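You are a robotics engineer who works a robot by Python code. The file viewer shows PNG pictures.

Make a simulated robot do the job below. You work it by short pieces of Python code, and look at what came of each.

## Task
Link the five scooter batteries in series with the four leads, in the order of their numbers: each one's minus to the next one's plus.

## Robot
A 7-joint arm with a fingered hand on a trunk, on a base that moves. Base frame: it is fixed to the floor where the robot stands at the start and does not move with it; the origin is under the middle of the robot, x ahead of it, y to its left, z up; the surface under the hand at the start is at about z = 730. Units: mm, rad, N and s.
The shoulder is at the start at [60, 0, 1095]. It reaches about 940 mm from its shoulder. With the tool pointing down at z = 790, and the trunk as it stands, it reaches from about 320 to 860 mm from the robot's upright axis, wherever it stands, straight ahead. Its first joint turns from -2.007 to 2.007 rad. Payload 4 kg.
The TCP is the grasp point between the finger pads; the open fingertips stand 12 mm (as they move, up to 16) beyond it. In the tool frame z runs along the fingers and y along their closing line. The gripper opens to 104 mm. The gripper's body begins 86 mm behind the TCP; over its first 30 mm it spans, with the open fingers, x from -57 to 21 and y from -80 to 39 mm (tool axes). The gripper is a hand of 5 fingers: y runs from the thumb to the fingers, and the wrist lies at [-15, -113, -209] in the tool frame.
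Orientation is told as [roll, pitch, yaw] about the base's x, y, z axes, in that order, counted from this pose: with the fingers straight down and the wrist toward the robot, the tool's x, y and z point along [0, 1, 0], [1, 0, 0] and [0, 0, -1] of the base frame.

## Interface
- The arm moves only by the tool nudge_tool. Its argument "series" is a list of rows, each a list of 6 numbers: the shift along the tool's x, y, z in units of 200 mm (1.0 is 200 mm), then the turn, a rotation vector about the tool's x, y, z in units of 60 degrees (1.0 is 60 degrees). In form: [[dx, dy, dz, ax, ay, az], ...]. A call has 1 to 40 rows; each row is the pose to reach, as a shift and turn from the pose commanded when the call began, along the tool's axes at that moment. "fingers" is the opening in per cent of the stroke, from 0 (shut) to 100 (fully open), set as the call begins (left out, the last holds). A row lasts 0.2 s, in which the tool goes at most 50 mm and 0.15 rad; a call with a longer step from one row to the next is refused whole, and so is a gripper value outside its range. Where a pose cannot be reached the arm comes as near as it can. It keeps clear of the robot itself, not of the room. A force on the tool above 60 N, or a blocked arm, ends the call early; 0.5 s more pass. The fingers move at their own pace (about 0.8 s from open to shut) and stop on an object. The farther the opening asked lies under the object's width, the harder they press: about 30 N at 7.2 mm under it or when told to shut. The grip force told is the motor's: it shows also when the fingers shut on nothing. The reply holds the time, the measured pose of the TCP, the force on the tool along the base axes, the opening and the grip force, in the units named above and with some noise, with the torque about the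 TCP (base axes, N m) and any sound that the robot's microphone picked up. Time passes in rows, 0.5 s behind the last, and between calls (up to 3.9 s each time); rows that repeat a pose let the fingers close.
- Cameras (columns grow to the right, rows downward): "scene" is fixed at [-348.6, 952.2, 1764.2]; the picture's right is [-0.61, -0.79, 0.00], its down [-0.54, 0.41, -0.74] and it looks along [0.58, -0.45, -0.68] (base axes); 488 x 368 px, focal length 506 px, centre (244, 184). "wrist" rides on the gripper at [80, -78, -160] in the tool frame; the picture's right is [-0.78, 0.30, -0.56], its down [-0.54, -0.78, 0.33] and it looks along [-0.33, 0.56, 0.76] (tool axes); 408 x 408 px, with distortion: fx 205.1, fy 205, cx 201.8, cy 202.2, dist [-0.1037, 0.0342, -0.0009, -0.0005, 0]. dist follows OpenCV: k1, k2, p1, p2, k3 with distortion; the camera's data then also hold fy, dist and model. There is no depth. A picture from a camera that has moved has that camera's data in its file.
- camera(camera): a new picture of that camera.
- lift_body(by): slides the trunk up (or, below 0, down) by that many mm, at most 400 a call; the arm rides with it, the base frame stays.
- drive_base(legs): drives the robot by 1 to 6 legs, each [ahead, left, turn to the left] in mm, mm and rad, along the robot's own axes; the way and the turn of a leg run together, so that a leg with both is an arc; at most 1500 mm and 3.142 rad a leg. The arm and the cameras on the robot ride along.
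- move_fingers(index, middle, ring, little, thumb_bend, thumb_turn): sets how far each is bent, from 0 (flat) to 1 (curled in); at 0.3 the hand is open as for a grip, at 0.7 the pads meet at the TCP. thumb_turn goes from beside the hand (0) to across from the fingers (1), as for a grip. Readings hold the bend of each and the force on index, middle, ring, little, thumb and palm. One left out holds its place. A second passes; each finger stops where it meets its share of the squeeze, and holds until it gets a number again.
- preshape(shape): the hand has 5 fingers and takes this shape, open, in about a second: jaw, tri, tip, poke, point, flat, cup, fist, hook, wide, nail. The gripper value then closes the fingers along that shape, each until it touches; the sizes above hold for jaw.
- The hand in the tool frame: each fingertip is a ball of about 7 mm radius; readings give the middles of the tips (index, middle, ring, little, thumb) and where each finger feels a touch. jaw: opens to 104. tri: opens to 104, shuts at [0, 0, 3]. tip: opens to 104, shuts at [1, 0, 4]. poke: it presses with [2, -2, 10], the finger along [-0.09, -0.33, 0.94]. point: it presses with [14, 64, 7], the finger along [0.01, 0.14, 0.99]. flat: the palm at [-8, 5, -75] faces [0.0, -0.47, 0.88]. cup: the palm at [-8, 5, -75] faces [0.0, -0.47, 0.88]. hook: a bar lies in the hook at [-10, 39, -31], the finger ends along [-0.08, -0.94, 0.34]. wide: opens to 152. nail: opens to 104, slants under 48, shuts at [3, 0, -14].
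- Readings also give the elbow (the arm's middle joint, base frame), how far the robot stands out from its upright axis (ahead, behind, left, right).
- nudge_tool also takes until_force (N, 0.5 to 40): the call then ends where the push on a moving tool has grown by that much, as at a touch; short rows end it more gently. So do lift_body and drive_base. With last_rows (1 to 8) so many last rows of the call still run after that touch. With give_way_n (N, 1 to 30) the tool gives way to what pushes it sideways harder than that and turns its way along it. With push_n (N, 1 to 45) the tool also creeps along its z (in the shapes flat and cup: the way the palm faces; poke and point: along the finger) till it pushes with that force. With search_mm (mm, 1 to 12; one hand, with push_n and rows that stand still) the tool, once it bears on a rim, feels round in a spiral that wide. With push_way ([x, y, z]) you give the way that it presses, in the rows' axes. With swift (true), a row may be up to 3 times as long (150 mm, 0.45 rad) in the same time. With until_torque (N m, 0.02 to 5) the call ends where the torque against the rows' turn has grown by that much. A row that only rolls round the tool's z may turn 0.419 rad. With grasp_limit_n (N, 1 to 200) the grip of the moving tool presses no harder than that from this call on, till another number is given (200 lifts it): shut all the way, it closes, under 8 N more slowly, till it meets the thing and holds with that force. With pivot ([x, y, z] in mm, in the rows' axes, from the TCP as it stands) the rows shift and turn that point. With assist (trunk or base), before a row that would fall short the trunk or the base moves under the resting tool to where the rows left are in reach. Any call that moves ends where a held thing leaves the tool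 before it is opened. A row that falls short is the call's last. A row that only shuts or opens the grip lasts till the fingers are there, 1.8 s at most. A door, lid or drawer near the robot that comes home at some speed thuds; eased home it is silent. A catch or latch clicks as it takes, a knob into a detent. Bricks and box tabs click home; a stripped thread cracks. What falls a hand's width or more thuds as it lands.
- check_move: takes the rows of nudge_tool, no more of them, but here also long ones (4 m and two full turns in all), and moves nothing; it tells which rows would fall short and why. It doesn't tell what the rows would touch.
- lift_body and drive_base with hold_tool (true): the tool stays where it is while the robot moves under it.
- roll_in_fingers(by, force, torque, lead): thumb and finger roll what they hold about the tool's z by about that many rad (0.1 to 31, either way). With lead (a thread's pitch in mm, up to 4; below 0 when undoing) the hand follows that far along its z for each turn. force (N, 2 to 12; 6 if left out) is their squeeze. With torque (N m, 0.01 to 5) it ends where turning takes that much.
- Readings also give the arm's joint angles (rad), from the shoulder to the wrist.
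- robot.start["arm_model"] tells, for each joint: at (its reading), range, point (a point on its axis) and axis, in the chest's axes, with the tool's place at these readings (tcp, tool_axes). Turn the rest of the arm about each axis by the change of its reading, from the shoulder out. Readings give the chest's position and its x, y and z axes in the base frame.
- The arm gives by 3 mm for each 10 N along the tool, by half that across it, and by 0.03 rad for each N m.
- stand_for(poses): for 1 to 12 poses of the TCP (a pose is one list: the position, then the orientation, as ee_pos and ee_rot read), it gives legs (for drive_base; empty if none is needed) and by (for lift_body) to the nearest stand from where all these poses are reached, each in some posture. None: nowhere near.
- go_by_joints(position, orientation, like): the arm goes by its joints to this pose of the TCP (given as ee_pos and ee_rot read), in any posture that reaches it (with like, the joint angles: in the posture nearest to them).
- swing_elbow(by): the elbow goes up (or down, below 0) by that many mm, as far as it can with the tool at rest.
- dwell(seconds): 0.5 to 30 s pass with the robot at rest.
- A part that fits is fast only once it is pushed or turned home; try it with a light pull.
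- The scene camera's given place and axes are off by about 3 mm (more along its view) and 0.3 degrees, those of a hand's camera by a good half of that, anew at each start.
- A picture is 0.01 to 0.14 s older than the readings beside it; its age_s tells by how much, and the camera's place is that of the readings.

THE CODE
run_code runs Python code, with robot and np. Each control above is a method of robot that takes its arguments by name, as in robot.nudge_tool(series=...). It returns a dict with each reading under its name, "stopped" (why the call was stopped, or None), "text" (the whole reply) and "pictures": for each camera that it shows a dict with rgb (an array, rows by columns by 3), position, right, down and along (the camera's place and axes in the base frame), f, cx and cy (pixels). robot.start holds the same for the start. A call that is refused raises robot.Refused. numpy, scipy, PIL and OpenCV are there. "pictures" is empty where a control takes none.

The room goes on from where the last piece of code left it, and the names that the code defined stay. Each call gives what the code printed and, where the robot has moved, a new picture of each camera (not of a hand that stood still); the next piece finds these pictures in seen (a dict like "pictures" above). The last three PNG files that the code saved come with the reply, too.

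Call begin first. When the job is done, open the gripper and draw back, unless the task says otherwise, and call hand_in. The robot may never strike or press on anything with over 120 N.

Request:
begin()

```text
The code runs in /workdir/runs/start0.
clock: 0.0
ee_pos: [476.1, -68.8, 1040.0]
ee_rot: [-0.002, -0.001, 0.0]
contact_force: [0.4, -0.6, 0.4]
torque: [0.03, 0.06, 0.01]
finger_gap: 103.6
finger_force: 0.1
shape: jaw
bend: [0.3, 0.3, 0.3, 0.3, 0.3, 0.97]
finger forces: [0.0, 0.1, 0.0, 0.1, 0.0, 0.0]
fingertips: [[5.8, 58.0, 3.4], [-11.1, 59.5, 3.4], [-27.8, 58.6, -0.3], [-42.8, 57.3, -19.1], [0.7, -58.9, 1.9]]
joint angles: [1.386, 0.147, 1.183, 2.098, 0.042, 0.36, -0.288]
elbow: [70.9, -48.6, 1443.1]
trunk travel left (down, up): [-675.0, 315.0]
robot x, y, heading: [1.7, 1.4, 0.001]
stands out: [551.0, 276.0, 276.0, 276.0]
chest position: [0.0, 0.8, 1095.0]
chest axes: [[1.0, 0.0, -0.0008], [0.0, 1.0, -0.0003], [0.0008, 0.0003, 1.0]]
at 0 s; pictures: scene, wrist
```

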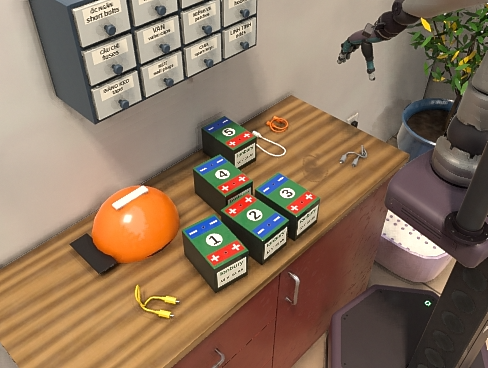

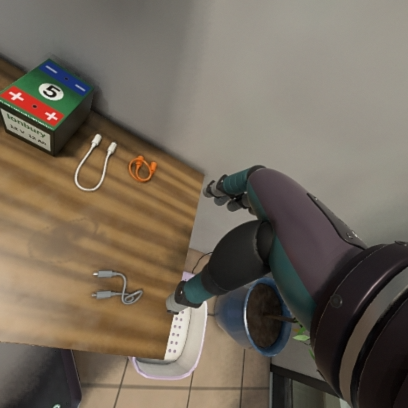

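```python
from PIL import Image
import cv2, pprint
st=robot.start
for k,v in st.items():
    if k!='pictures': print(k, v)
for c,p in st['pictures'].items():
    print(c,{k:v for k,v in p.items() if k!='rgb'})
def save(p,name,s=3,box=None):
    im=Image.fromarray(p['rgb'])
    if box: im=im.crop(box)
    im.resize((int(im.width*s),int(im.height*s)),Image.BICUBIC).save(name)
save(st['pictures']['scene'],'a.png',4,(110,80,410,340))
save(st['pictures']['wrist'],'b.png',4,(0,40,240,340))
```

```text
stopped None
text clock: 0.0
ee_pos: [476.1, -68.8, 1040.0]
ee_rot: [-0.002, -0.001, 0.0]
contact_force: [0.4, -0.6, 0.4]
torque: [0.03, 0.06, 0.01]
finger_gap: 103.6
finger_force: 0.1
shape: jaw
bend: [0.3, 0.3, 0.3, 0.3, 0.3, 0.97]
finger forces: [0.0, 0.1, 0.0, 0.1, 0.0, 0.0]
fingertips: [[5.8, 58.0, 3.4], [-11.1, 59.5, 3.4], [-27.8, 58.6, -0.3], [-42.8, 57.3, -19.1], [0.7, -58.9, 1.9]]
joint angles: [1.386, 0.147, 1.183, 2.098, 0.042, 0.36, -0.288]
elbow: [70.9, -48.6, 1443.1]
trunk travel left (down, up): [-675.0, 315.0]
robot x, y, heading: [1.7, 1.4, 0.001]
stands out: [551.0, 276.0, 276.0, 276.0]
chest position: [0.0, 0.8, 1095.0]
chest axes: [[1.0, 0.0, -0.0008], [0.0, 1.0, -0.0003], [0.0008, 0.0003, 1.0]]
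clock 0.0
ee_pos [476.1, -68.8, 1040.0]
ee_rot [-0.002, -0.001, 0.0]
contact_force [0.4, -0.6, 0.4]
torque [0.03, 0.06, 0.01]
finger_gap 103.6
finger_force 0.1
shape jaw
bend [0.3, 0.3, 0.3, 0.3, 0.3, 0.97]
finger forces [0.0, 0.1, 0.0, 0.1, 0.0, 0.0]
fingertips [[5.8, 58.0, 3.4], [-11.1, 59.5, 3.4], [-27.8, 58.6, -0.3], [-42.8, 57.3, -19.1], [0.7, -58.9, 1.9]]
joint angles [1.386, 0.147, 1.183, 2.098, 0.042, 0.36, -0.288]
elbow [70.9, -48.6, 1443.1]
trunk travel left (down, up) [-675.0, 315.0]
robot x, y, heading [1.7, 1.4, 0.001]
stands out [551.0, 276.0, 276.0, 276.0]
chest position [0.0, 0.8, 1095.0]
chest axes [[1.0, 0.0, -0.0008], [0.0, 1.0, -0.0003], [0.0008, 0.0003, 1.0]]
arm_model {'at': [1.38666, 0.14678, 1.18264, 2.09719, 0.04259, 0.35919, -0.28728], 'range': [[-1.95477, 1.95477], [-0.31416, 2.70526], [-2.56563, 2.56563], [0.03491, 2.6529], [-2.86234, 2.86234], [-2.00713, 2.00713], [-3.00197, 3.00197]], 'point': [[59.2, -0.3, -99.8], [59.2, -0.3, 0.2], [61.9, -15.5, 104.0], [68.3, -50.8, 346.4], [161.6, -61.9, 285.4], [359.8, -85.5, 155.9], [402.0, -85.5, 100.0]], 'axis': [[0.0008, 0.0003, -1.0], [0.9831, 0.1831, 0.0008], [0.026, -0.1441, 0.9892], [0.2043, 0.9694, 0.1358], [0.833, -0.0994, -0.5442], [0.2261, 0.959, 0.171], [0.6024, 0.0003, -0.7982]], 'slides': [False, False, False, False, False, False, False], 'tcp': [473.5, -70.5, -53.2], 'tool_axes': [[-0.0001, 1.0, 0.0003], [1.0, 0.0001, 0.0007], [0.0007, 0.0003, -1.0]]}
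scene {'position': array([-348.6,  952.2, 1764.2]), 'right': array([-0.6069, -0.7948,  0.    ]), 'down': array([-0.5382,  0.411 , -0.7358]), 'along': array([ 0.5848, -0.4465, -0.6772]), 'f': 505.5, 'cx': 244.0, 'cy': 184.0, 'age_s': 0.13}
wrist {'position': array([ 398.2,    9.1, 1202.6]), 'right': array([ 0.2976, -0.7752,  0.5573]), 'down': array([-0.7765, -0.5361, -0.331 ]), 'along': array([ 0.5554, -0.3343, -0.7615]), 'f': 205.1, 'cx': 201.8, 'cy': 202.2, 'fy': 205.0, 'dist': array([-0.1037,  0.0342, -0.0009, -0.0005,  0.    ]), 'model': 'radial', 'age_s': 0.106}
at 0 s; pictures: a.png, b.png
```

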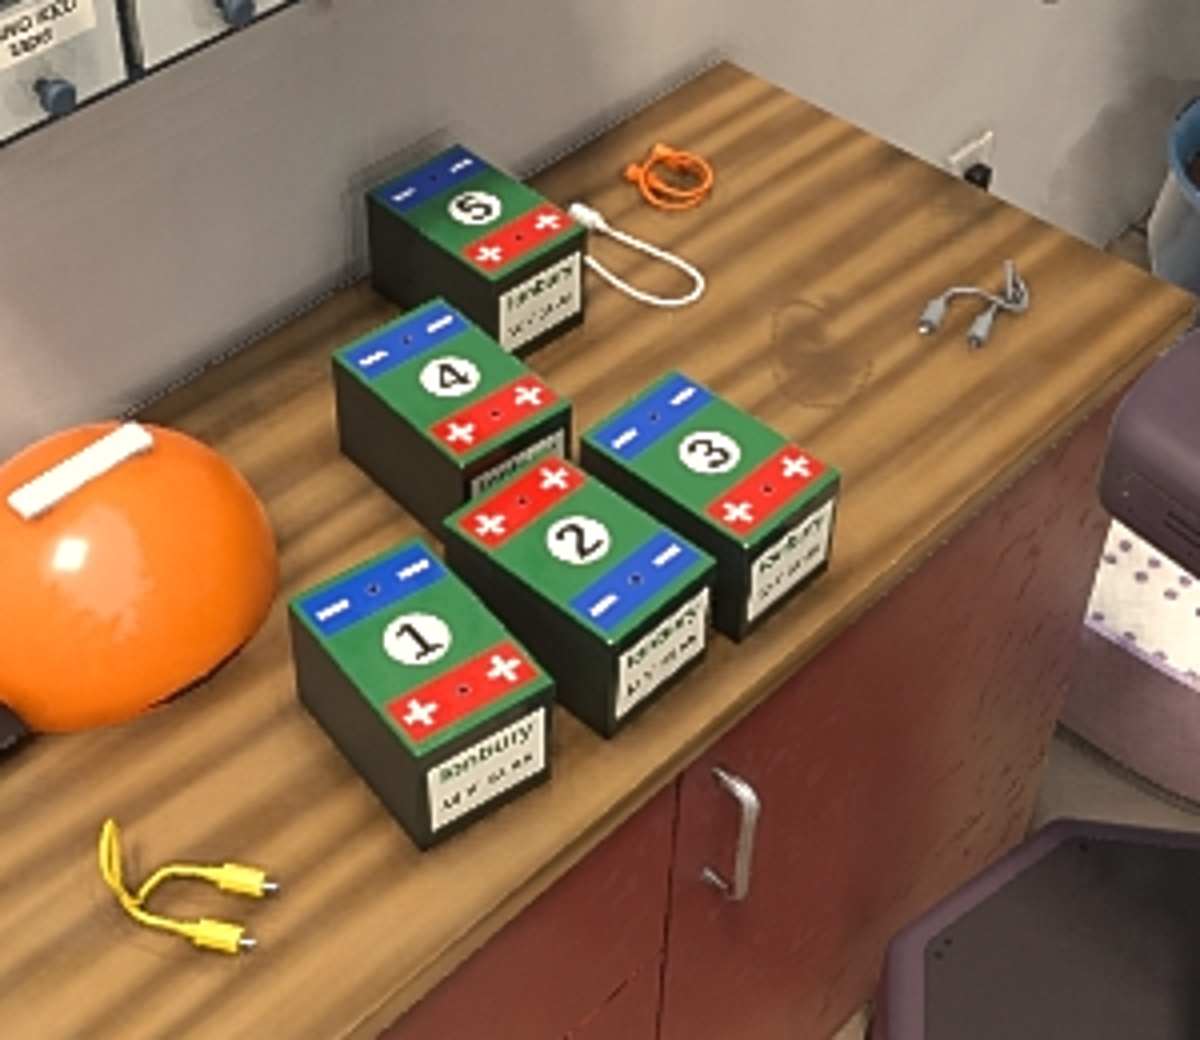

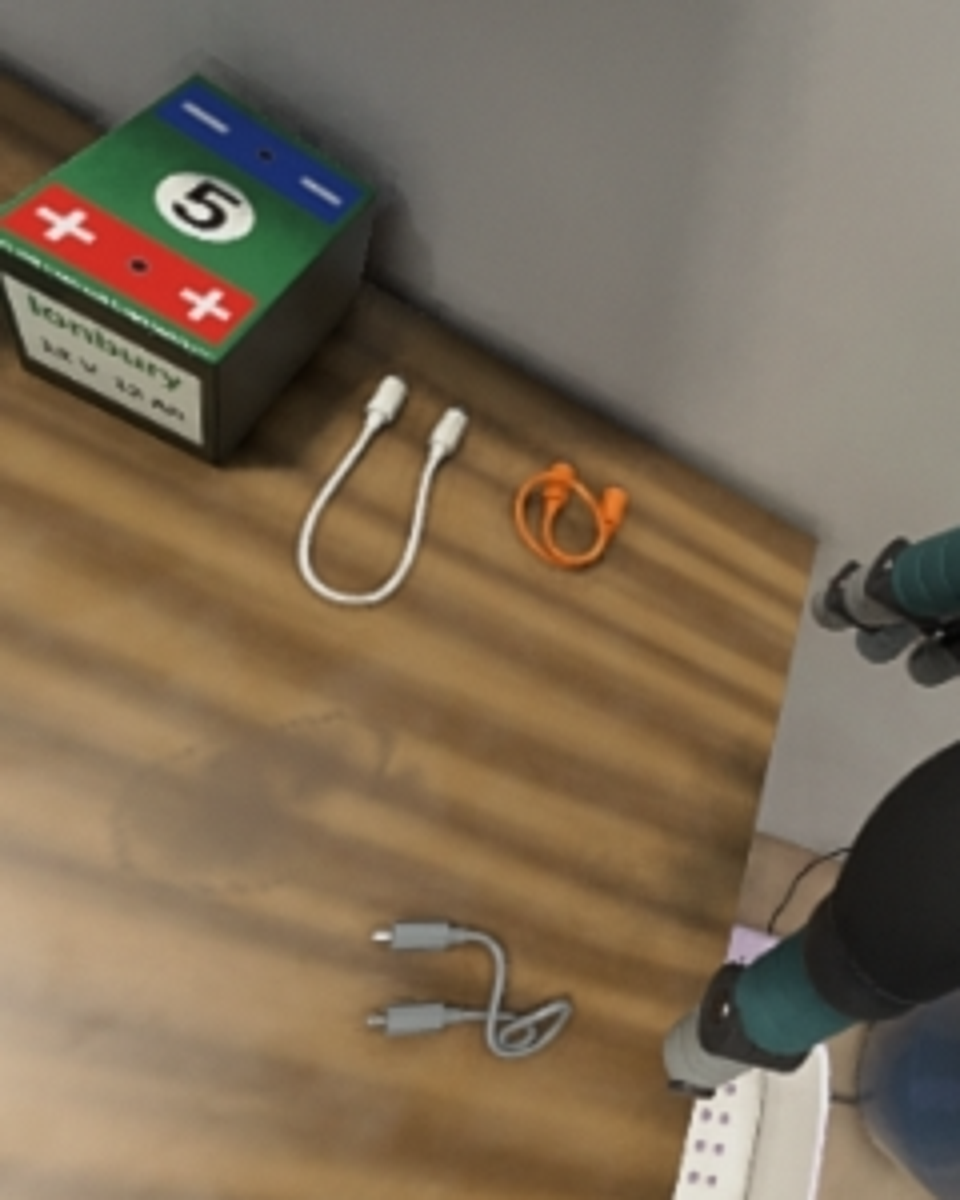

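```python
from scipy.spatial.transform import Rotation as Rot
np.set_printoptions(precision=1,suppress=True,linewidth=150)
R0=np.array([[0,1,0],[1,0,0],[0,0,-1.]]).T
def rpy2R(r): return Rot.from_euler('xyz',r).as_matrix()@R0
def R2rpy(R): return Rot.from_matrix(R@R0.T).as_euler('xyz')
def KD(p):
    K=np.array([[p['f'],0,p['cx']],[0,p.get('fy',p['f']),p['cy']],[0,0,1.]])
    return K,np.array(p.get('dist',np.zeros(5)),float)
def camR(p):
    M=np.array([p['right'],p['down'],p['along']]).T
    u,s,vt=np.linalg.svd(M); return u@vt
def ray(p,uv):
    K,D=KD(p)
    n=cv2.undistortPointsIter(np.array([[uv]],float),K,D,None,None,(3,50,1e-9))[0,0]
    d=camR(p)@np.array([n[0],n[1],1]); return np.array(p['position'],float),d/np.linalg.norm(d)
def onz(p,uv,z):
    o,d=ray(p,uv); return o+d*(z-o[2])/d[2]
def proj(p,X):
    K,D=KD(p); X=np.atleast_2d(np.array(X,float))
    Xc=(X-p['position'])@camR(p)
    return cv2.projectPoints(Xc,np.zeros(3),np.zeros(3),K,D)[0][:,0]
def tri(obs):
    A=np.zeros((3,3));b=np.zeros(3);rs=[]
    for p,uv in obs:
        o,d=ray(p,uv);M=np.eye(3)-np.outer(d,d);A+=M;b+=M@o;rs.append((o,M))
    X=np.linalg.solve(A,b)
    return X,[round(float(np.linalg.norm(M@(X-o))),1) for o,M in rs]
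S0=st['pictures']['scene'];W0=st['pictures']['wrist']
sa=lambda x,y:(110+x/4-.5,80+y/4-.5)
wb=lambda x,y:(x/4-.5,40+y/4-.5)
print('5+',tri([(S0,sa(519,237)),(W0,wb(139,265))]))
print('5-',tri([(S0,sa(432,178)),(W0,wb(265,154))]))
print('corner',tri([(S0,sa(728,60)),(W0,wb(817,540))]))
print('greytip',tri([(S0,sa(924,331)),(W0,wb(373,937))]))
for n,(x,y) in {'1+':(463,690),'1-':(373,589),'2+':(522,501),'2-':(636,579),'3+':(767,488),'3-':(654,417),'4+':(496,414),'4-':(406,340),'5+':(519,237),'5-':(432,178)}.items():
    print(n,onz(S0,sa(x,y),825))
for n,(x,y) in {'y1':(240,880),'y2':(218,936),'w':(585,215),'o':(660,160),'g1':(935,315),'g2':(980,330),'edge':(1190,300),'edge2':(345,1035),'back':(728,60),'back2':(130,415)}.items():
    print(n,onz(S0,sa(x,y),735))
```

```text
5+ (array([634.1, 221.7, 826.3]), [2.1, 2.1])
5- (array([733.2, 231.8, 828.1]), [1.2, 1.2])
corner (array([ 830.1, -168. ,  734.2]), [3.6, 3.6])
greytip (array([439.7, -31.7, 731.9]), [1.7, 1.7])
1+ [298.7 514.5 825. ]
1- [399.3 511.6 825. ]
2+ [404.9 390.1 825. ]
2- [305.6 374.8 825. ]
3+ [316.3 254.1 825. ]
3- [415. 269. 825.]
4+ [483.2 353.4 825. ]
4- [585.4 358.  825. ]
5+ [632.6 221.1 825. ]
5- [734.9 229.9 825. ]
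y1 [322.6 665.5 735. ]
y2 [296.9 696.  735. ]
w [717.1  88.6 735. ]
o [739.8 -12.8 735. ]
g1 [444.7 -50.9 735. ]
g2 [410.  -65.8 735. ]
edge [ 333.8 -227.1  735. ]
edge2 [197.5 672.3 735. ]
back [ 823.9 -165.5  735. ]
back2 [729.3 515.7 735. ]
at 0 s; pictures: none, as the robot has not moved
```

```python
last=dict(st)
def show(r,keys=('clock','ee_pos','ee_rot','contact_force','torque','finger_gap','finger_force','finger forces','stopped')):
    print(' | '.join(f"{k}:{r.get(k)}" for k in keys))
ims=[]
for sh in ['tri','tip','nail']:
    r=robot.preshape(shape=sh); print(sh,'open',r['fingertips'],r['bend'],r['finger_gap'])
    r=robot.nudge_tool(series=[[0]*6]*3,fingers=14); print(sh,'14',r['fingertips'],r['bend'],r['finger_gap'], list(r['pictures'].keys()))
    p=robot.camera(camera='wrist')['pictures']['wrist']; q=robot.camera(camera='scene')['pictures']['scene']
    a=cv2.resize(p['rgb'][130:310,130:330],None,fx=3,fy=3,interpolation=cv2.INTER_CUBIC)
    b=cv2.resize(q['rgb'][0:90,320:420],None,fx=6,fy=6,interpolation=cv2.INTER_CUBIC)
    ims.append(np.vstack([a,b]))
Image.fromarray(np.hstack(ims)).save('a.png')
print(r['text'])
last=r
# wall plane
def onplane(p,uv,P,n):
    o,d=ray(p,uv); return o+d*((np.array(P)-o)@n)/(d@n)
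n=np.array([0.990,0.138,0])
B=onplane(S0,(58,97),[824,-165,735],n);print(B)
print(onz(S0,(96,123),B[2]),onz(S0,(256,45),B[2]))
```

```text
tri open [[8.7, 58.3, 3.5], [-9.0, 58.9, 4.1], [-24.7, -7.8, -49.9], [-37.4, -8.9, -56.6], [0.7, -58.9, 1.9]] [0.31, 0.3, 0.92, 0.92, 0.3, 0.97] 101.9
tri 14 [[8.5, 14.6, 4.1], [-9.5, 13.5, 4.5], [-25.0, -6.7, -55.9], [-36.0, -7.8, -62.0], [0.0, -14.4, 2.3]] [0.65, 0.64, 0.95, 0.96, 0.64, 1.0] 14.9 []
tip open [[0.8, 57.4, 2.8], [-9.1, -4.7, -44.1], [-25.0, -6.7, -55.9], [-36.0, -7.8, -62.0], [-0.1, -57.7, 2.5]] [0.31, 0.91, 0.95, 0.96, 0.34, 0.98] 96.7
tip 14 [[1.4, 13.4, 3.7], [-8.3, -4.0, -46.6], [-24.7, -7.3, -54.2], [-37.1, -8.3, -62.5], [0.3, -14.8, 3.3]] [0.65, 0.93, 0.95, 0.96, 0.65, 1.0] 13.4 []
nail open [[0.0, 57.2, 3.3], [-8.3, -4.0, -46.6], [-24.7, -7.3, -54.2], [-37.1, -8.3, -62.5], [-0.3, -58.9, 2.1]] [0.31, 0.93, 0.95, 0.96, 0.3, 0.98] 103.0
nail 14 [[2.0, 15.6, -13.4], [-8.3, -4.0, -46.6], [-24.7, -7.3, -54.2], [-35.3, -7.8, -62.0], [2.1, -14.5, -15.3]] [0.73, 0.93, 0.95, 0.96, 0.5, 1.0] 14.9 []
clock: 10.3
ee_pos: [473.5, -70.0, 1042.4]
ee_rot: [-0.002, 0.001, 0.0]
contact_force: [-0.1, 0.2, 0.1]
mean force: [-0.05, -0.08, -0.01]
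torque: [-0.03, -0.02, -0.01]
finger_gap: 14.9
finger_force: 0.0
shape: nail
bend: [0.73, 0.93, 0.95, 0.96, 0.5, 1.0]
finger forces: [0.0, 0.0, 0.0, 0.0, 0.0, 0.0]
fingertips: [[2.0, 15.6, -13.4], [-8.3, -4.0, -46.6], [-24.7, -7.3, -54.2], [-35.3, -7.8, -62.0], [2.1, -14.5, -15.3]]
joint angles: [1.4, 0.141, 1.194, 2.1, 0.054, 0.361, -0.298]
elbow: [67.0, -48.3, 1443.7]
joints allow a turn about the tool's z of: [0.175, -3.316]
trunk travel left (down, up): [-675.0, 315.0]
robot x, y, heading: [1.7, 1.4, 0.001]
stands out: [532.0, 276.0, 276.0, 276.0]
chest position: [0.0, 0.8, 1095.0]
chest axes: [[1.0, 0.0, -0.0008], [0.0, 1.0, -0.0003], [0.0008, 0.0003, 1.0]]
[ 704.9  689.2 1120.3]
[ 556.9  663.9 1120.3] [ 625.6  167.9 1120.3]
at 10 s; pictures: scene, wrist, a.png
```

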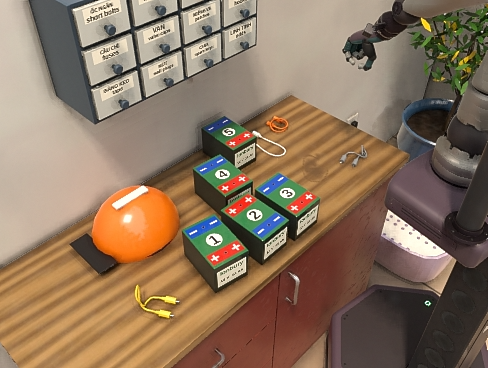

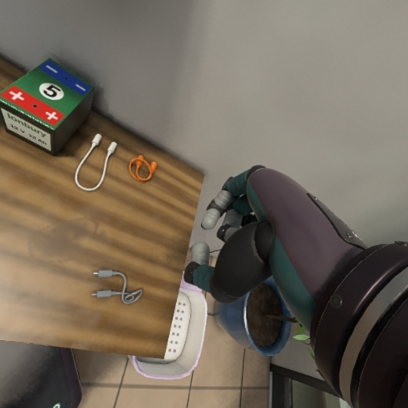

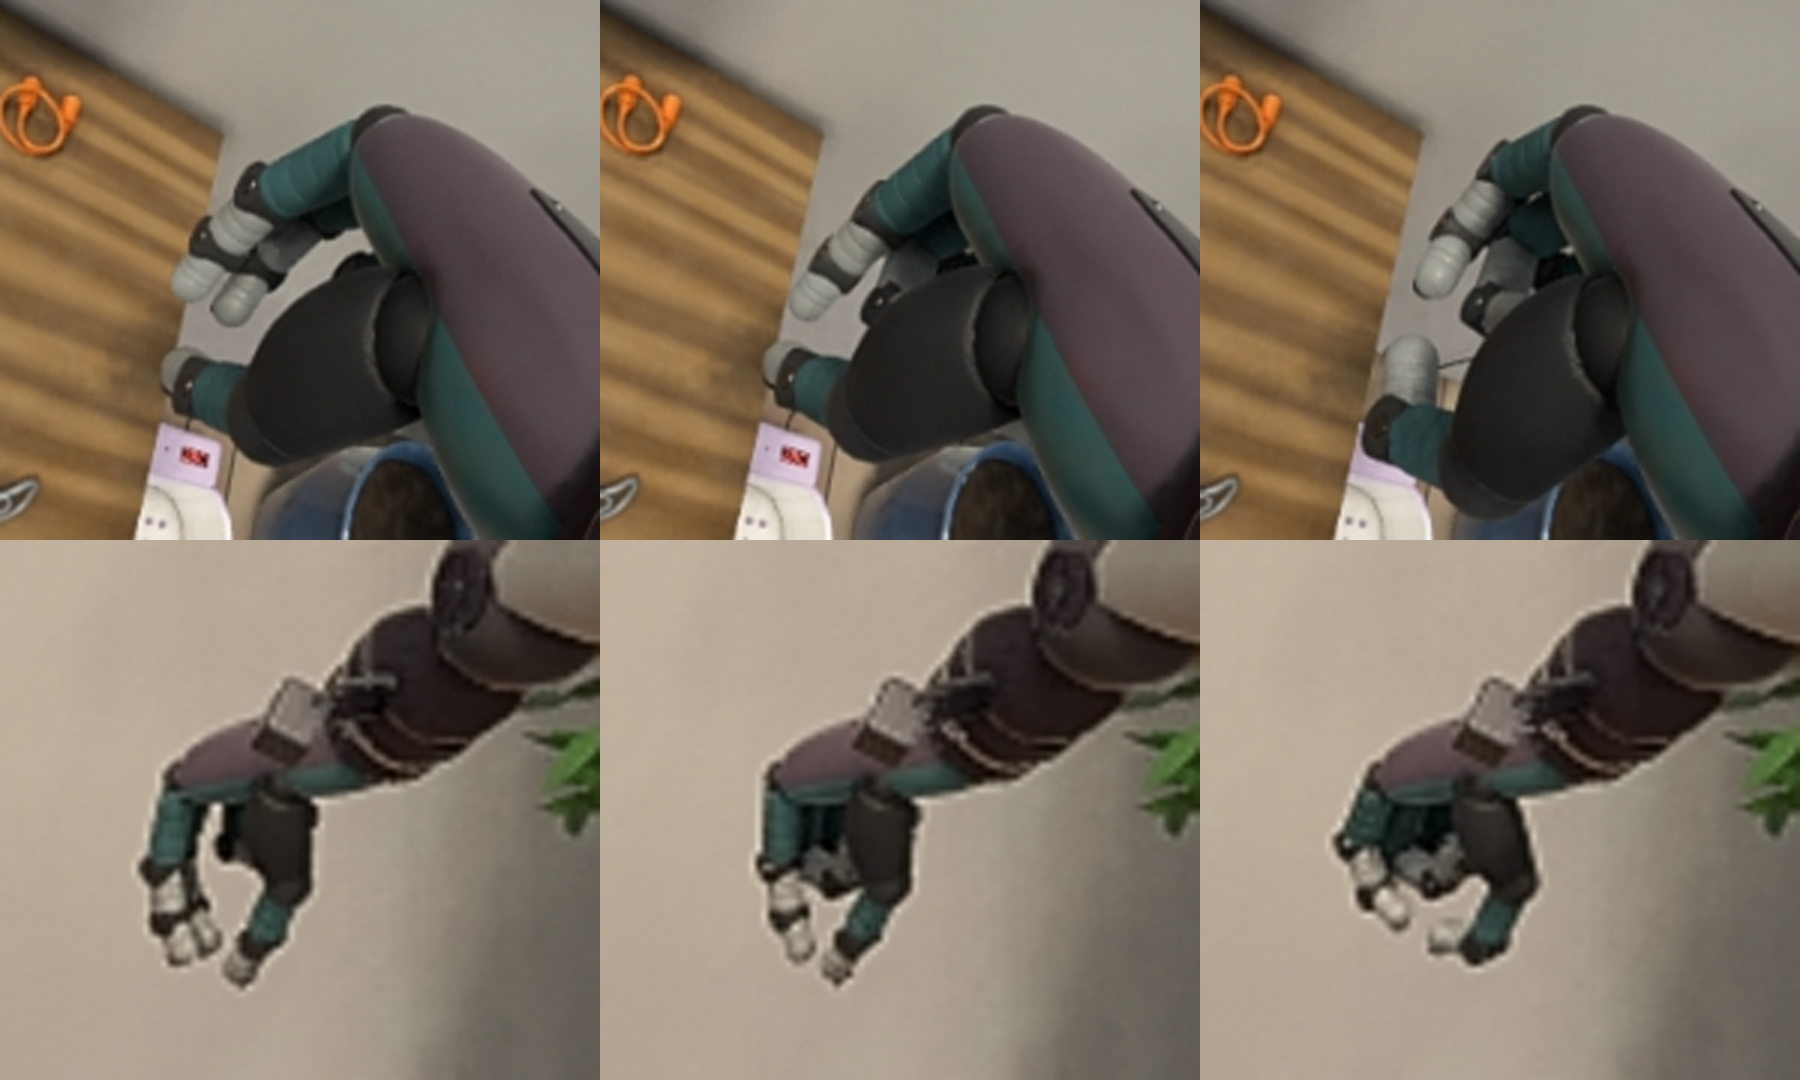

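```python
def upd(r):
    global last
    last=r; return r
def pose(r=None):
    r=r or last
    return np.array(r['ee_pos'],float),rpy2R(r['ee_rot'])
def rows_to(wps,step=40,astep=0.12,start=None):
    P0,Rr0=start or pose(); P,R=P0,Rr0; rows=[]
    for (P1,R1) in wps:
        P1=np.array(P1,float); rv=Rot.from_matrix(R.T@R1).as_rotvec()
        n=int(max(1,np.ceil(np.linalg.norm(P1-P)/step),np.ceil(np.linalg.norm(rv)/astep)))
        for i in range(1,n+1):
            Pi=P+(P1-P)*i/n; Ri=R@Rot.from_rotvec(rv*i/n).as_matrix()
            rows.append(list(Rr0.T@(Pi-P0)/200)+list(Rot.from_matrix(Rr0.T@Ri).as_rotvec()/(np.pi/3)))
        P,R=P1,R1
    return [[float(v) for v in r] for r in rows]
def go(P,R=None,step=40,astep=0.12,hold=1,quiet=False,**kw):
    if R is None: R=pose()[1]
    rows=rows_to([(P,R)],step,astep)
    while len(rows)+hold>40:
        r=upd(robot.nudge_tool(series=rows[:30],**kw))
        if r['stopped']: show(r); return r
        rows=rows_to([(P,R)],step,astep)
    rows+= [rows[-1]]*hold
    r=upd(robot.nudge_tool(series=rows,**kw))
    if not quiet or r['stopped']: show(r)
    return r
def chk(P,R):
    r=robot.check_move(series=rows_to([(P,R)],45,0.14)[:40]); print(r['text']); return r
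def cam(c='wrist'): return robot.camera(camera=c)['pictures'][c]
def crop(p,X,h=40,s=8,name=None,grid=True):
    u,v=proj(p,X)[0] if len(X)==3 else X
    x0,y0=int(round(u))-h,int(round(v))-h
    im=Image.fromarray(p['rgb']).crop((x0,y0,x0+2*h,y0+2*h)).resize((2*h*s,2*h*s),Image.BICUBIC)
    a=np.array(im)
    if grid:
        for k in range((x0//10+1)*10,x0+2*h,10):
            x=int((k-x0+.5)*s); cv2.line(a,(x,0),(x,8),(0,255,255),1); cv2.putText(a,str(k),(x-12,22),0,0.4,(0,255,255),1)
        for k in range((y0//10+1)*10,y0+2*h,10):
            y=int((k-y0+.5)*s); cv2.line(a,(0,y),(8,y),(0,255,255),1); cv2.putText(a,str(k),(10,y+4),0,0.4,(0,255,255),1)
    if name: Image.fromarray(a).save(name)
    return a
def ortho(p,c,z,h=80,s=6,name=None,grid=True):
    # top view: up = +x, left = +y
    n=2*h*s; ii,jj=np.meshgrid(np.arange(n),np.arange(n),indexing='ij')
    X=np.stack([c[0]+h-ii/s,c[1]+h-jj/s,np.full(ii.shape,z,float)],-1).reshape(-1,3)
    K,D=KD(p); Xc=(X-p['position'])@camR(p); x=Xc[:,0]/Xc[:,2]; y=Xc[:,1]/Xc[:,2]; r2=x*x+y*y
    f=1+D[0]*r2+D[1]*r2*r2
    u=K[0,0]*(x*f+2*D[2]*x*y+D[3]*(r2+2*x*x))+K[0,2]; v=K[1,1]*(y*f+D[2]*(r2+2*y*y)+2*D[3]*x*y)+K[1,2]
    a=cv2.remap(p['rgb'],u.reshape(n,n).astype('f4'),v.reshape(n,n).astype('f4'),cv2.INTER_CUBIC)
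    if grid:
        g=10 if h<=50 else 20
        for k in range(int((c[1]-h)//g+1)*g,int(c[1]+h),g):
            x=int(round((c[1]+h-k)*s)); cv2.line(a,(x,0),(x,8),(0,255,255),1); cv2.putText(a,str(k),(x-14,22),0,0.4,(0,255,255),1)
            for m in range(int((c[0]-h)//g+1)*g,int(c[0]+h),g):
                cv2.circle(a,(x,int(round((c[0]+h-m)*s))),1,(0,255,255),-1)
        for k in range(int((c[0]-h)//g+1)*g,int(c[0]+h),g):
            y=int(round((c[0]+h-k)*s)); cv2.line(a,(0,y),(8,y),(0,255,255),1); cv2.putText(a,str(k),(10,y+4),0,0.4,(0,255,255),1)
    if name: Image.fromarray(a).save(name)
    return a
upd(robot.preshape(shape='tip'))
r=go([500,-110,830],rpy2R([0,0,0]),fingers=30)
print(r['joint angles'],r['elbow'])
W1=cam()
ortho(W1,(430,-80),736,80,6,'a.png')
```

```text
clock:13.1 | ee_pos:[502.9, -109.1, 828.4] | ee_rot:[-0.002, 0.001, 0.0] | contact_force:[0.0, -0.5, 0.8] | torque:[-0.03, -0.01, 0.02] | finger_gap:29.2 | finger_force:0.0 | finger forces:[0.0, 0.0, 0.0, 0.0, 0.0, 0.0] | stopped:None
[0.62, 0.716, 0.298, 2.077, -0.318, -0.23, -0.119] [246.8, -129.8, 1356.7]
at 13 s; pictures: scene, wrist, a.png
```

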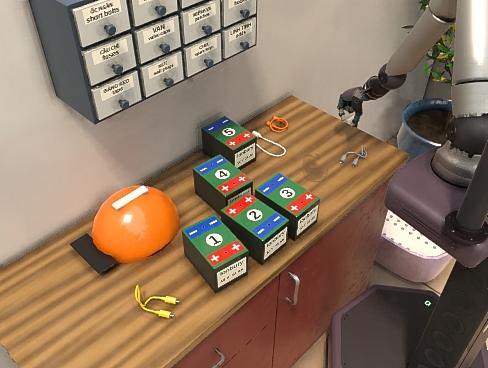

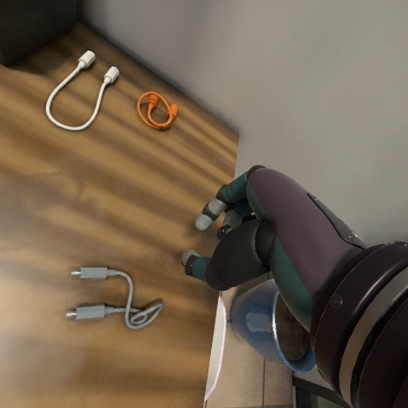

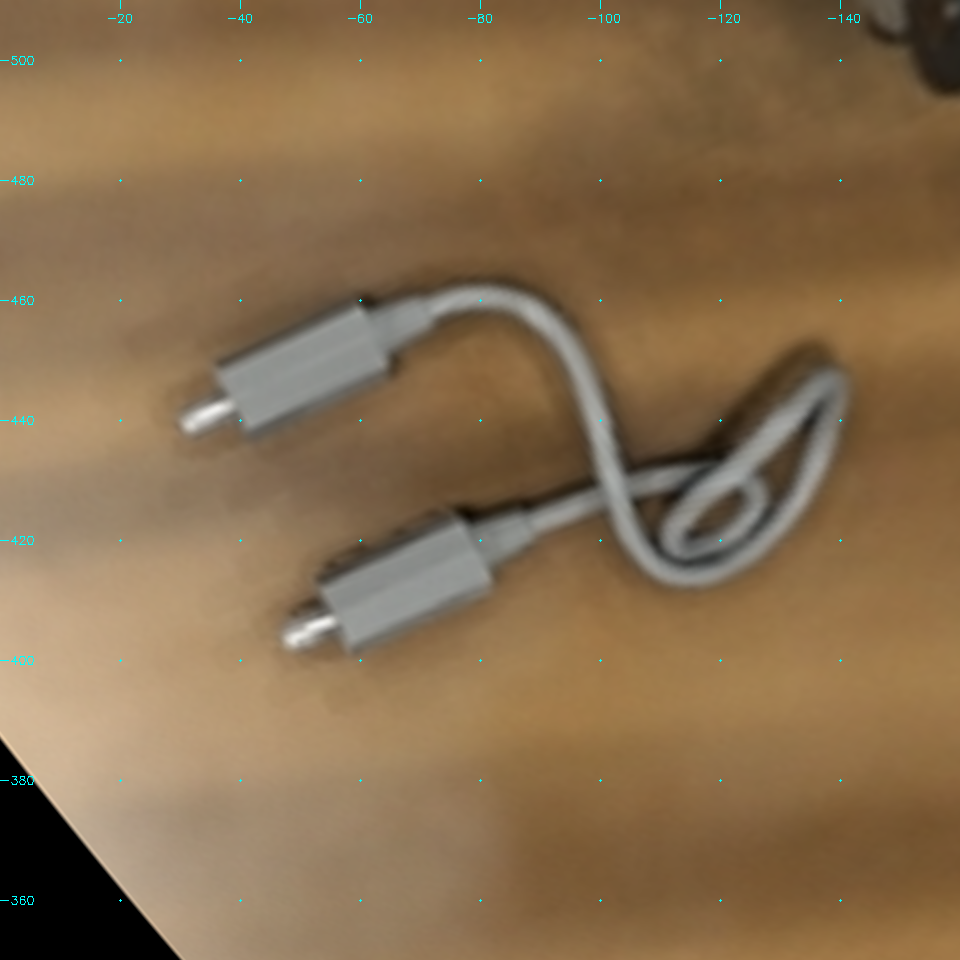

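```python
r=go([690,-60,830],rpy2R([0,0,0]))
W2=cam()
ortho(W2,(690,30),736,110,5,'a.png')
crop(W2,(735,-10,740),40,10,'b.png')
```

```text
clock:14.8 | ee_pos:[688.4, -61.7, 830.2] | ee_rot:[0.0, -0.002, 0.001] | contact_force:[0.2, -0.2, 0.2] | torque:[0.02, -0.01, 0.03] | finger_gap:29.9 | finger_force:0.0 | finger forces:[0.1, 0.0, 0.1, 0.1, 0.1, 0.1] | stopped:None
at 15 s; pictures: scene, wrist, a.png, b.png
```

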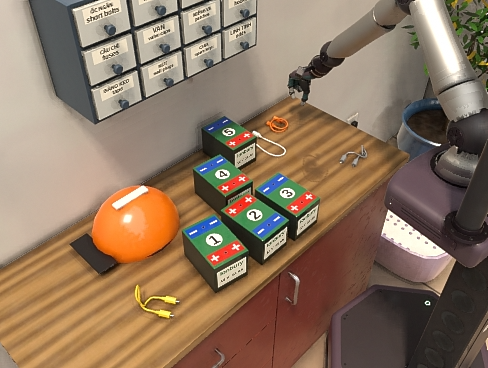

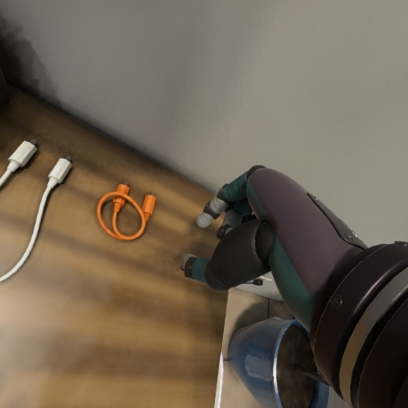

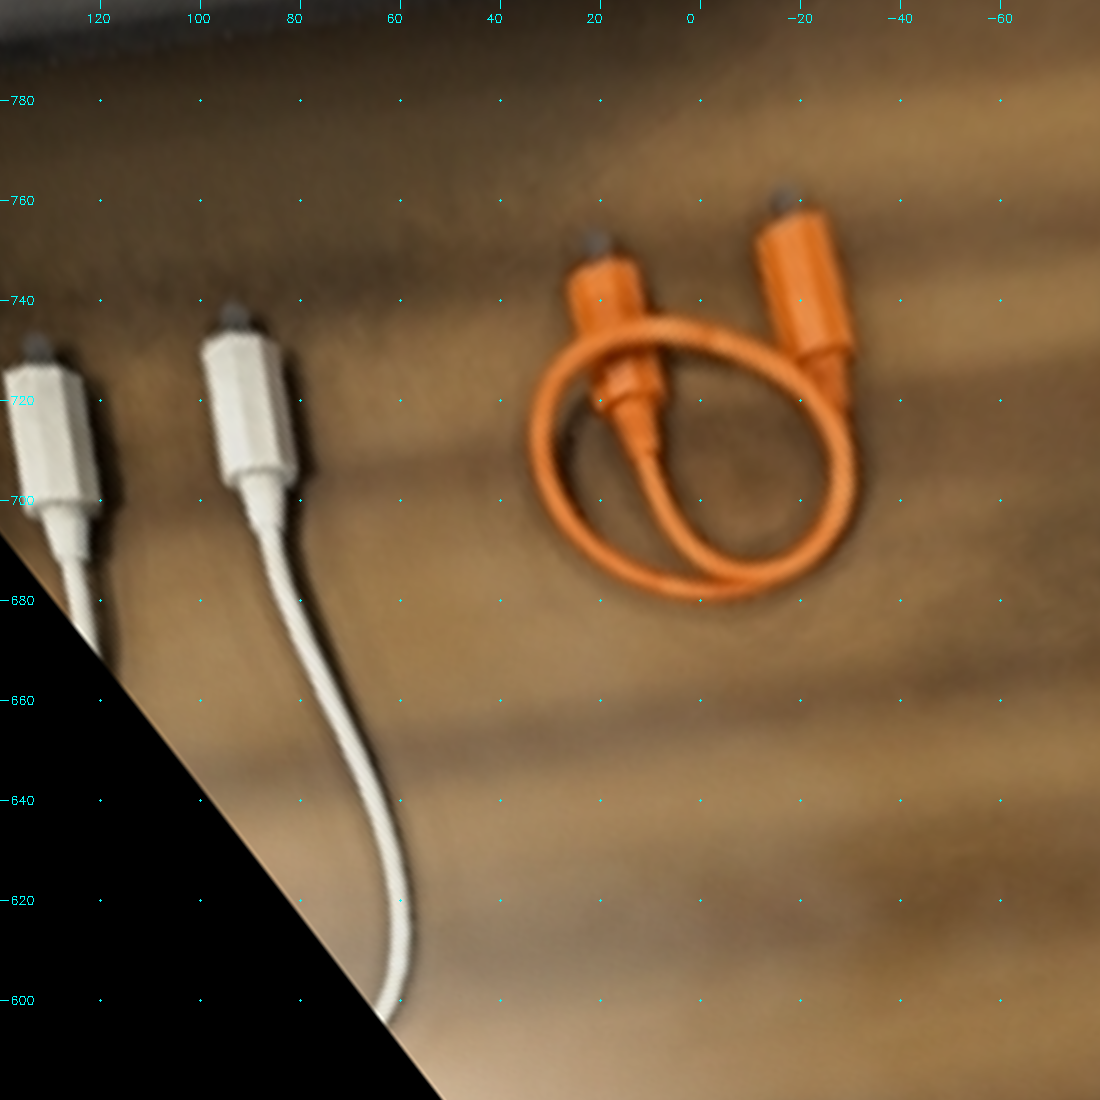

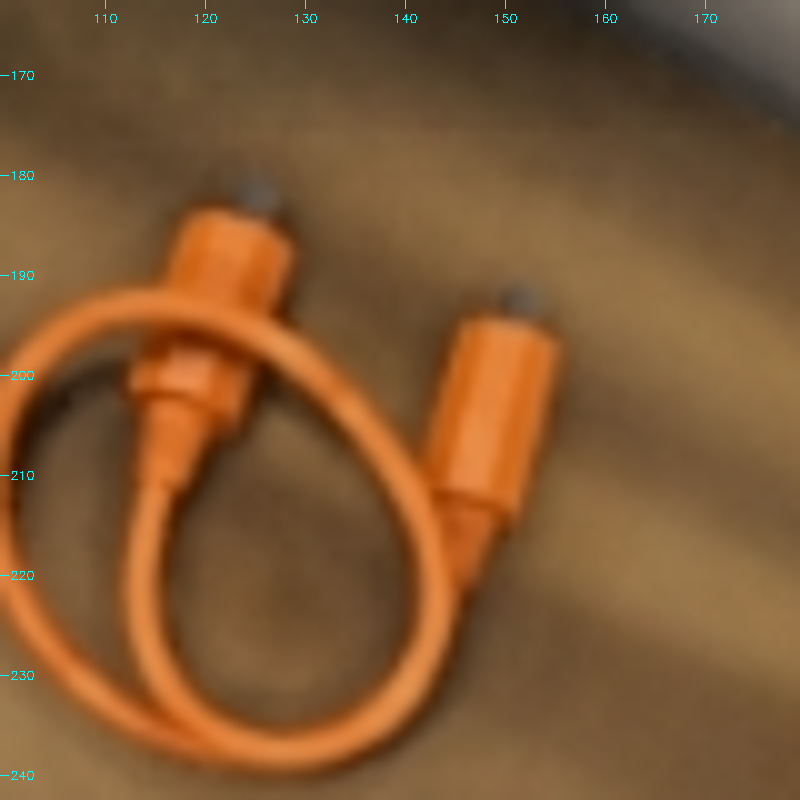

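```python
go([520,-20,1000],rpy2R([0,0,0]))
chk([420,250,1000],rpy2R([0,0,1.0]))
r=go([420,250,1000],rpy2R([0,0,1.0]))
print(r['joint angles'],r['elbow'])
W3=cam(); save(W3,'a.png',2.5)
```

```text
clock:16.8 | ee_pos:[521.6, -16.9, 1001.2] | ee_rot:[-0.001, -0.003, 0.0] | contact_force:[-0.1, 0.4, -0.3] | torque:[0.01, 0.02, -0.02] | finger_gap:29.9 | finger_force:0.1 | finger forces:[0.0, 0.1, 0.1, 0.0, 0.0, 0.1] | stopped:None
every row is in reach
fingertips at the last pose, as now bent (base frame): [[431.0, 267.0, 997.0], [424.0, 239.0, 1048.0], [436.0, 228.0, 1056.0], [444.0, 221.0, 1062.0], [406.0, 228.0, 998.0]]
clock:19.2 | ee_pos:[419.2, 249.0, 1001.2] | ee_rot:[0.002, 0.002, 0.999] | contact_force:[0.4, 0.3, 0.4] | torque:[-0.03, 0.0, 0.0] | finger_gap:29.9 | finger_force:0.1 | finger forces:[0.0, 0.0, 0.1, 0.1, 0.0, 0.0] | stopped:None
[0.422, 0.349, 0.988, 2.061, 0.096, 0.316, -0.63] [167.1, -48.9, 1421.8]
at 19 s; pictures: scene, wrist, a.png
```

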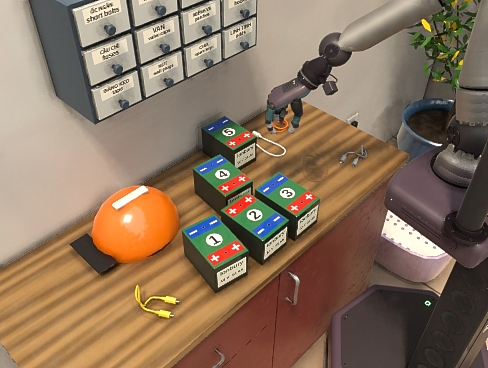

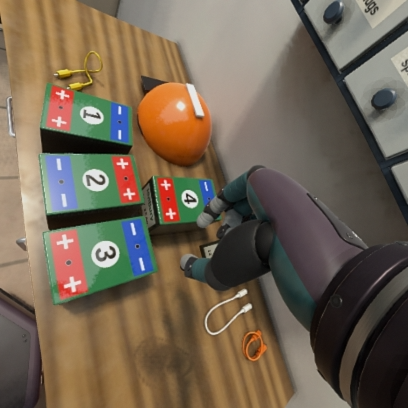

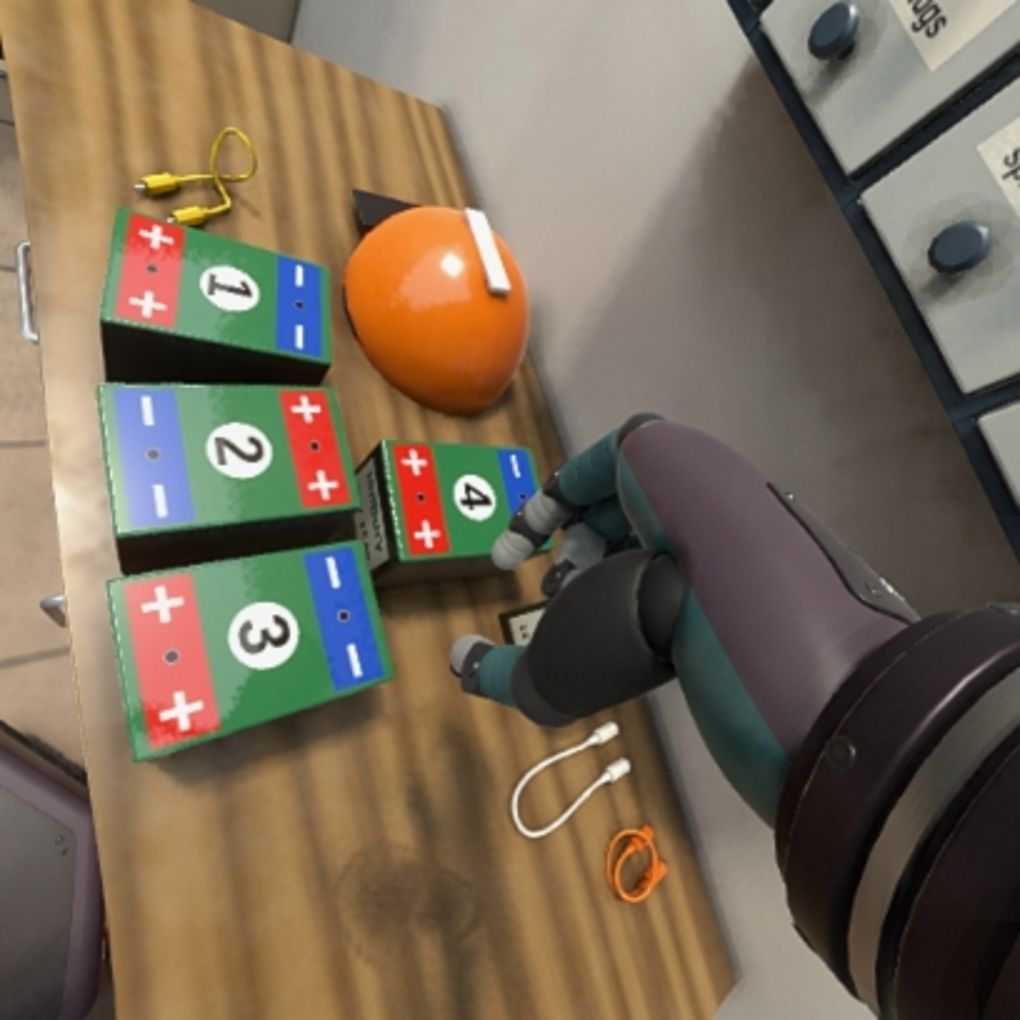

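```python
chk([120,440,1050],rpy2R([0,0,1.7]))
r=go([120,440,1050],rpy2R([0,0,1.7]))
print(r['joint angles'],r['elbow'])
W4=cam(); save(W4,'a.png',2.5)
```

```text
every row is in reach
fingertips at the last pose, as now bent (base frame): [[116.0, 461.0, 1047.0], [129.0, 435.0, 1098.0], [145.0, 434.0, 1106.0], [156.0, 435.0, 1112.0], [122.0, 416.0, 1048.0]]
clock:22.3 | ee_pos:[118.9, 439.8, 1052.0] | ee_rot:[0.001, -0.006, 1.699] | contact_force:[-0.4, -0.8, 0.7] | torque:[0.0, 0.03, 0.02] | finger_gap:29.9 | finger_force:0.1 | finger forces:[0.1, 0.0, 0.1, 0.0, 0.0, 0.0] | stopped:None
[-0.291, 0.236, 1.133, 2.005, 0.002, 0.414, -0.354] [138.4, 24.9, 1434.7]
at 22 s; pictures: scene, wrist, a.png
```

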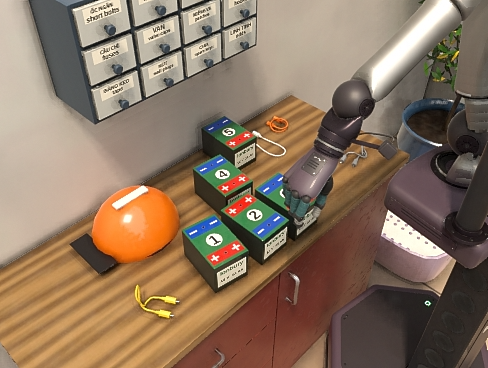

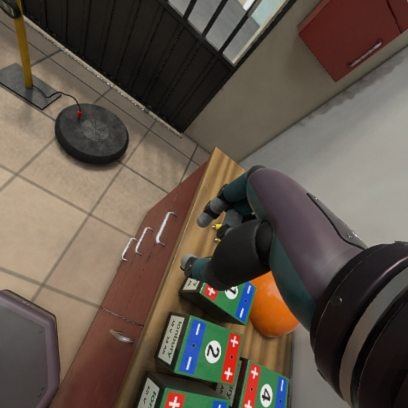

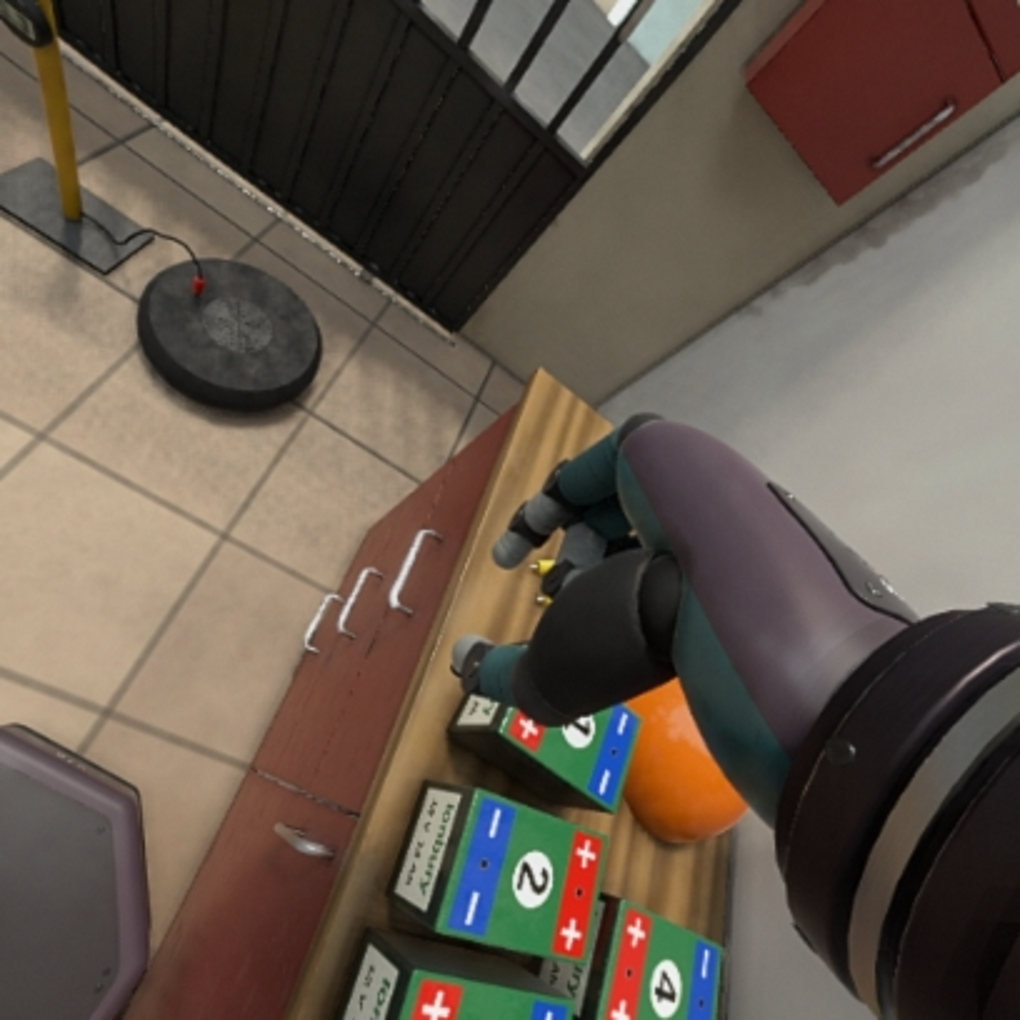

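```python
from scipy.optimize import least_squares
AM=st['arm_model']; qa=np.array(AM['at']); qr=np.array(AM['range']); PT=np.array(AM['point']); AX=np.array(AM['axis']); AX/=np.linalg.norm(AX,axis=1)[:,None]
def fk(q,chest=None,head=None):
    if chest is None: chest=np.array(last['chest position']); Rc=np.array(last['chest axes']).T
    else: Rc=Rot.from_euler('z',head).as_matrix()
    R=np.eye(3);t=np.zeros(3);pts=[]
    for i in range(7):
        pts.append(R@PT[i]+t)
        Ri=Rot.from_rotvec(AX[i]*(q[i]-qa[i])).as_matrix()
        t=R@(PT[i]-Ri@PT[i])+t; R=R@Ri
    return Rc@(R@np.array(AM['tcp'])+t)+chest, Rc@R@np.array(AM['tool_axes']).T, np.array(pts)@Rc.T+chest
def ik(P,R,q0=None,chest=None,head=None):
    q0=np.array(last['joint angles'] if q0 is None else q0,float)
    def res(q):
        p,r,_=fk(q,chest,head)
        return np.r_[p-P,300*Rot.from_matrix(r.T@R).as_rotvec(),1.0*(q-q0)]
    s=least_squares(res,np.clip(q0,qr[:,0]+.06,qr[:,1]-.06),bounds=(qr[:,0]+.05,qr[:,1]-.05),max_nfev=60)
    return s.x,np.linalg.norm(s.fun[:6])
print(fk(last['joint angles'])[0],last['ee_pos'])
def Rpick(az,th,s):
    # plug axis horizontal with azimuth az; axis in tool=(s sin th,0,cos th)
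    a=np.array([np.cos(az),np.sin(az),0]); d=np.array([0,0,-1.])
    z=a*np.cos(th)+d*np.sin(th); x=s*(a*np.sin(th)-d*np.cos(th))
    return np.array([x,np.cross(z,x),z]).T
def Rins(yaw,th,s):
    return rpy2R([-s*th,0,yaw])
print(Rins(0,np.radians(45),-1)@np.array([-.707,0,.707]))
w=lambda x,y:(x/2.5-.5,y/2.5-.5)
print(tri([(S0,sa(277,887)),(W3,w(170,221))]),tri([(S0,sa(255,943)),(W3,w(136,187))]))
print(onz(W3,w(170,221),737),onz(W3,w(210,213),737),onz(W3,w(136,187),737),onz(W3,w(178,182),737))
for n,(x,y),(u,v) in [('1+',(463,690),(152,268)),('1-',(373,589),(299,305)),('2+',(522,501),(315,446)),('2-',(636,579),(153,455)),('3+',(767,488),(171,656)),('3-',(654,417),(343,615)),('4+',(496,414),(421,497))]:
    print(n,tri([(S0,sa(x,y)),(W3,w(u,v))]))
print(onz(W4,w(250,410),0))
```

```text
[ 119.2  439.  1051.5] [118.9, 439.8, 1052.0]
[ 0.  0. -1.]
(array([305.2, 652.2, 738.7]), [2.5, 2.5]) (array([278.2, 682.5, 738.9]), [0.8, 0.8])
[307.2 655.9 737. ] [339.9 680.  737. ] [278.7 685.3 737. ] [311.2 707.9 737. ]
1+ (array([298.1, 516.2, 827.9]), [1.4, 1.4])
1- (array([398.1, 512.9, 827.8]), [0.9, 0.9])
2+ (array([404.8, 391.6, 827.2]), [1.4, 1.4])
2- (array([305.9, 376.2, 826.4]), [1.3, 1.3])
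3+ (array([316.9, 255.6, 825.9]), [1.5, 1.5])
3- (array([415.2, 270.9, 827. ]), [1.7, 1.7])
4+ (array([482.3, 355.6, 828.7]), [1.8, 1.8])
[-246.8 1013.9    0. ]
at 22 s; pictures: none, as the robot has not moved
```

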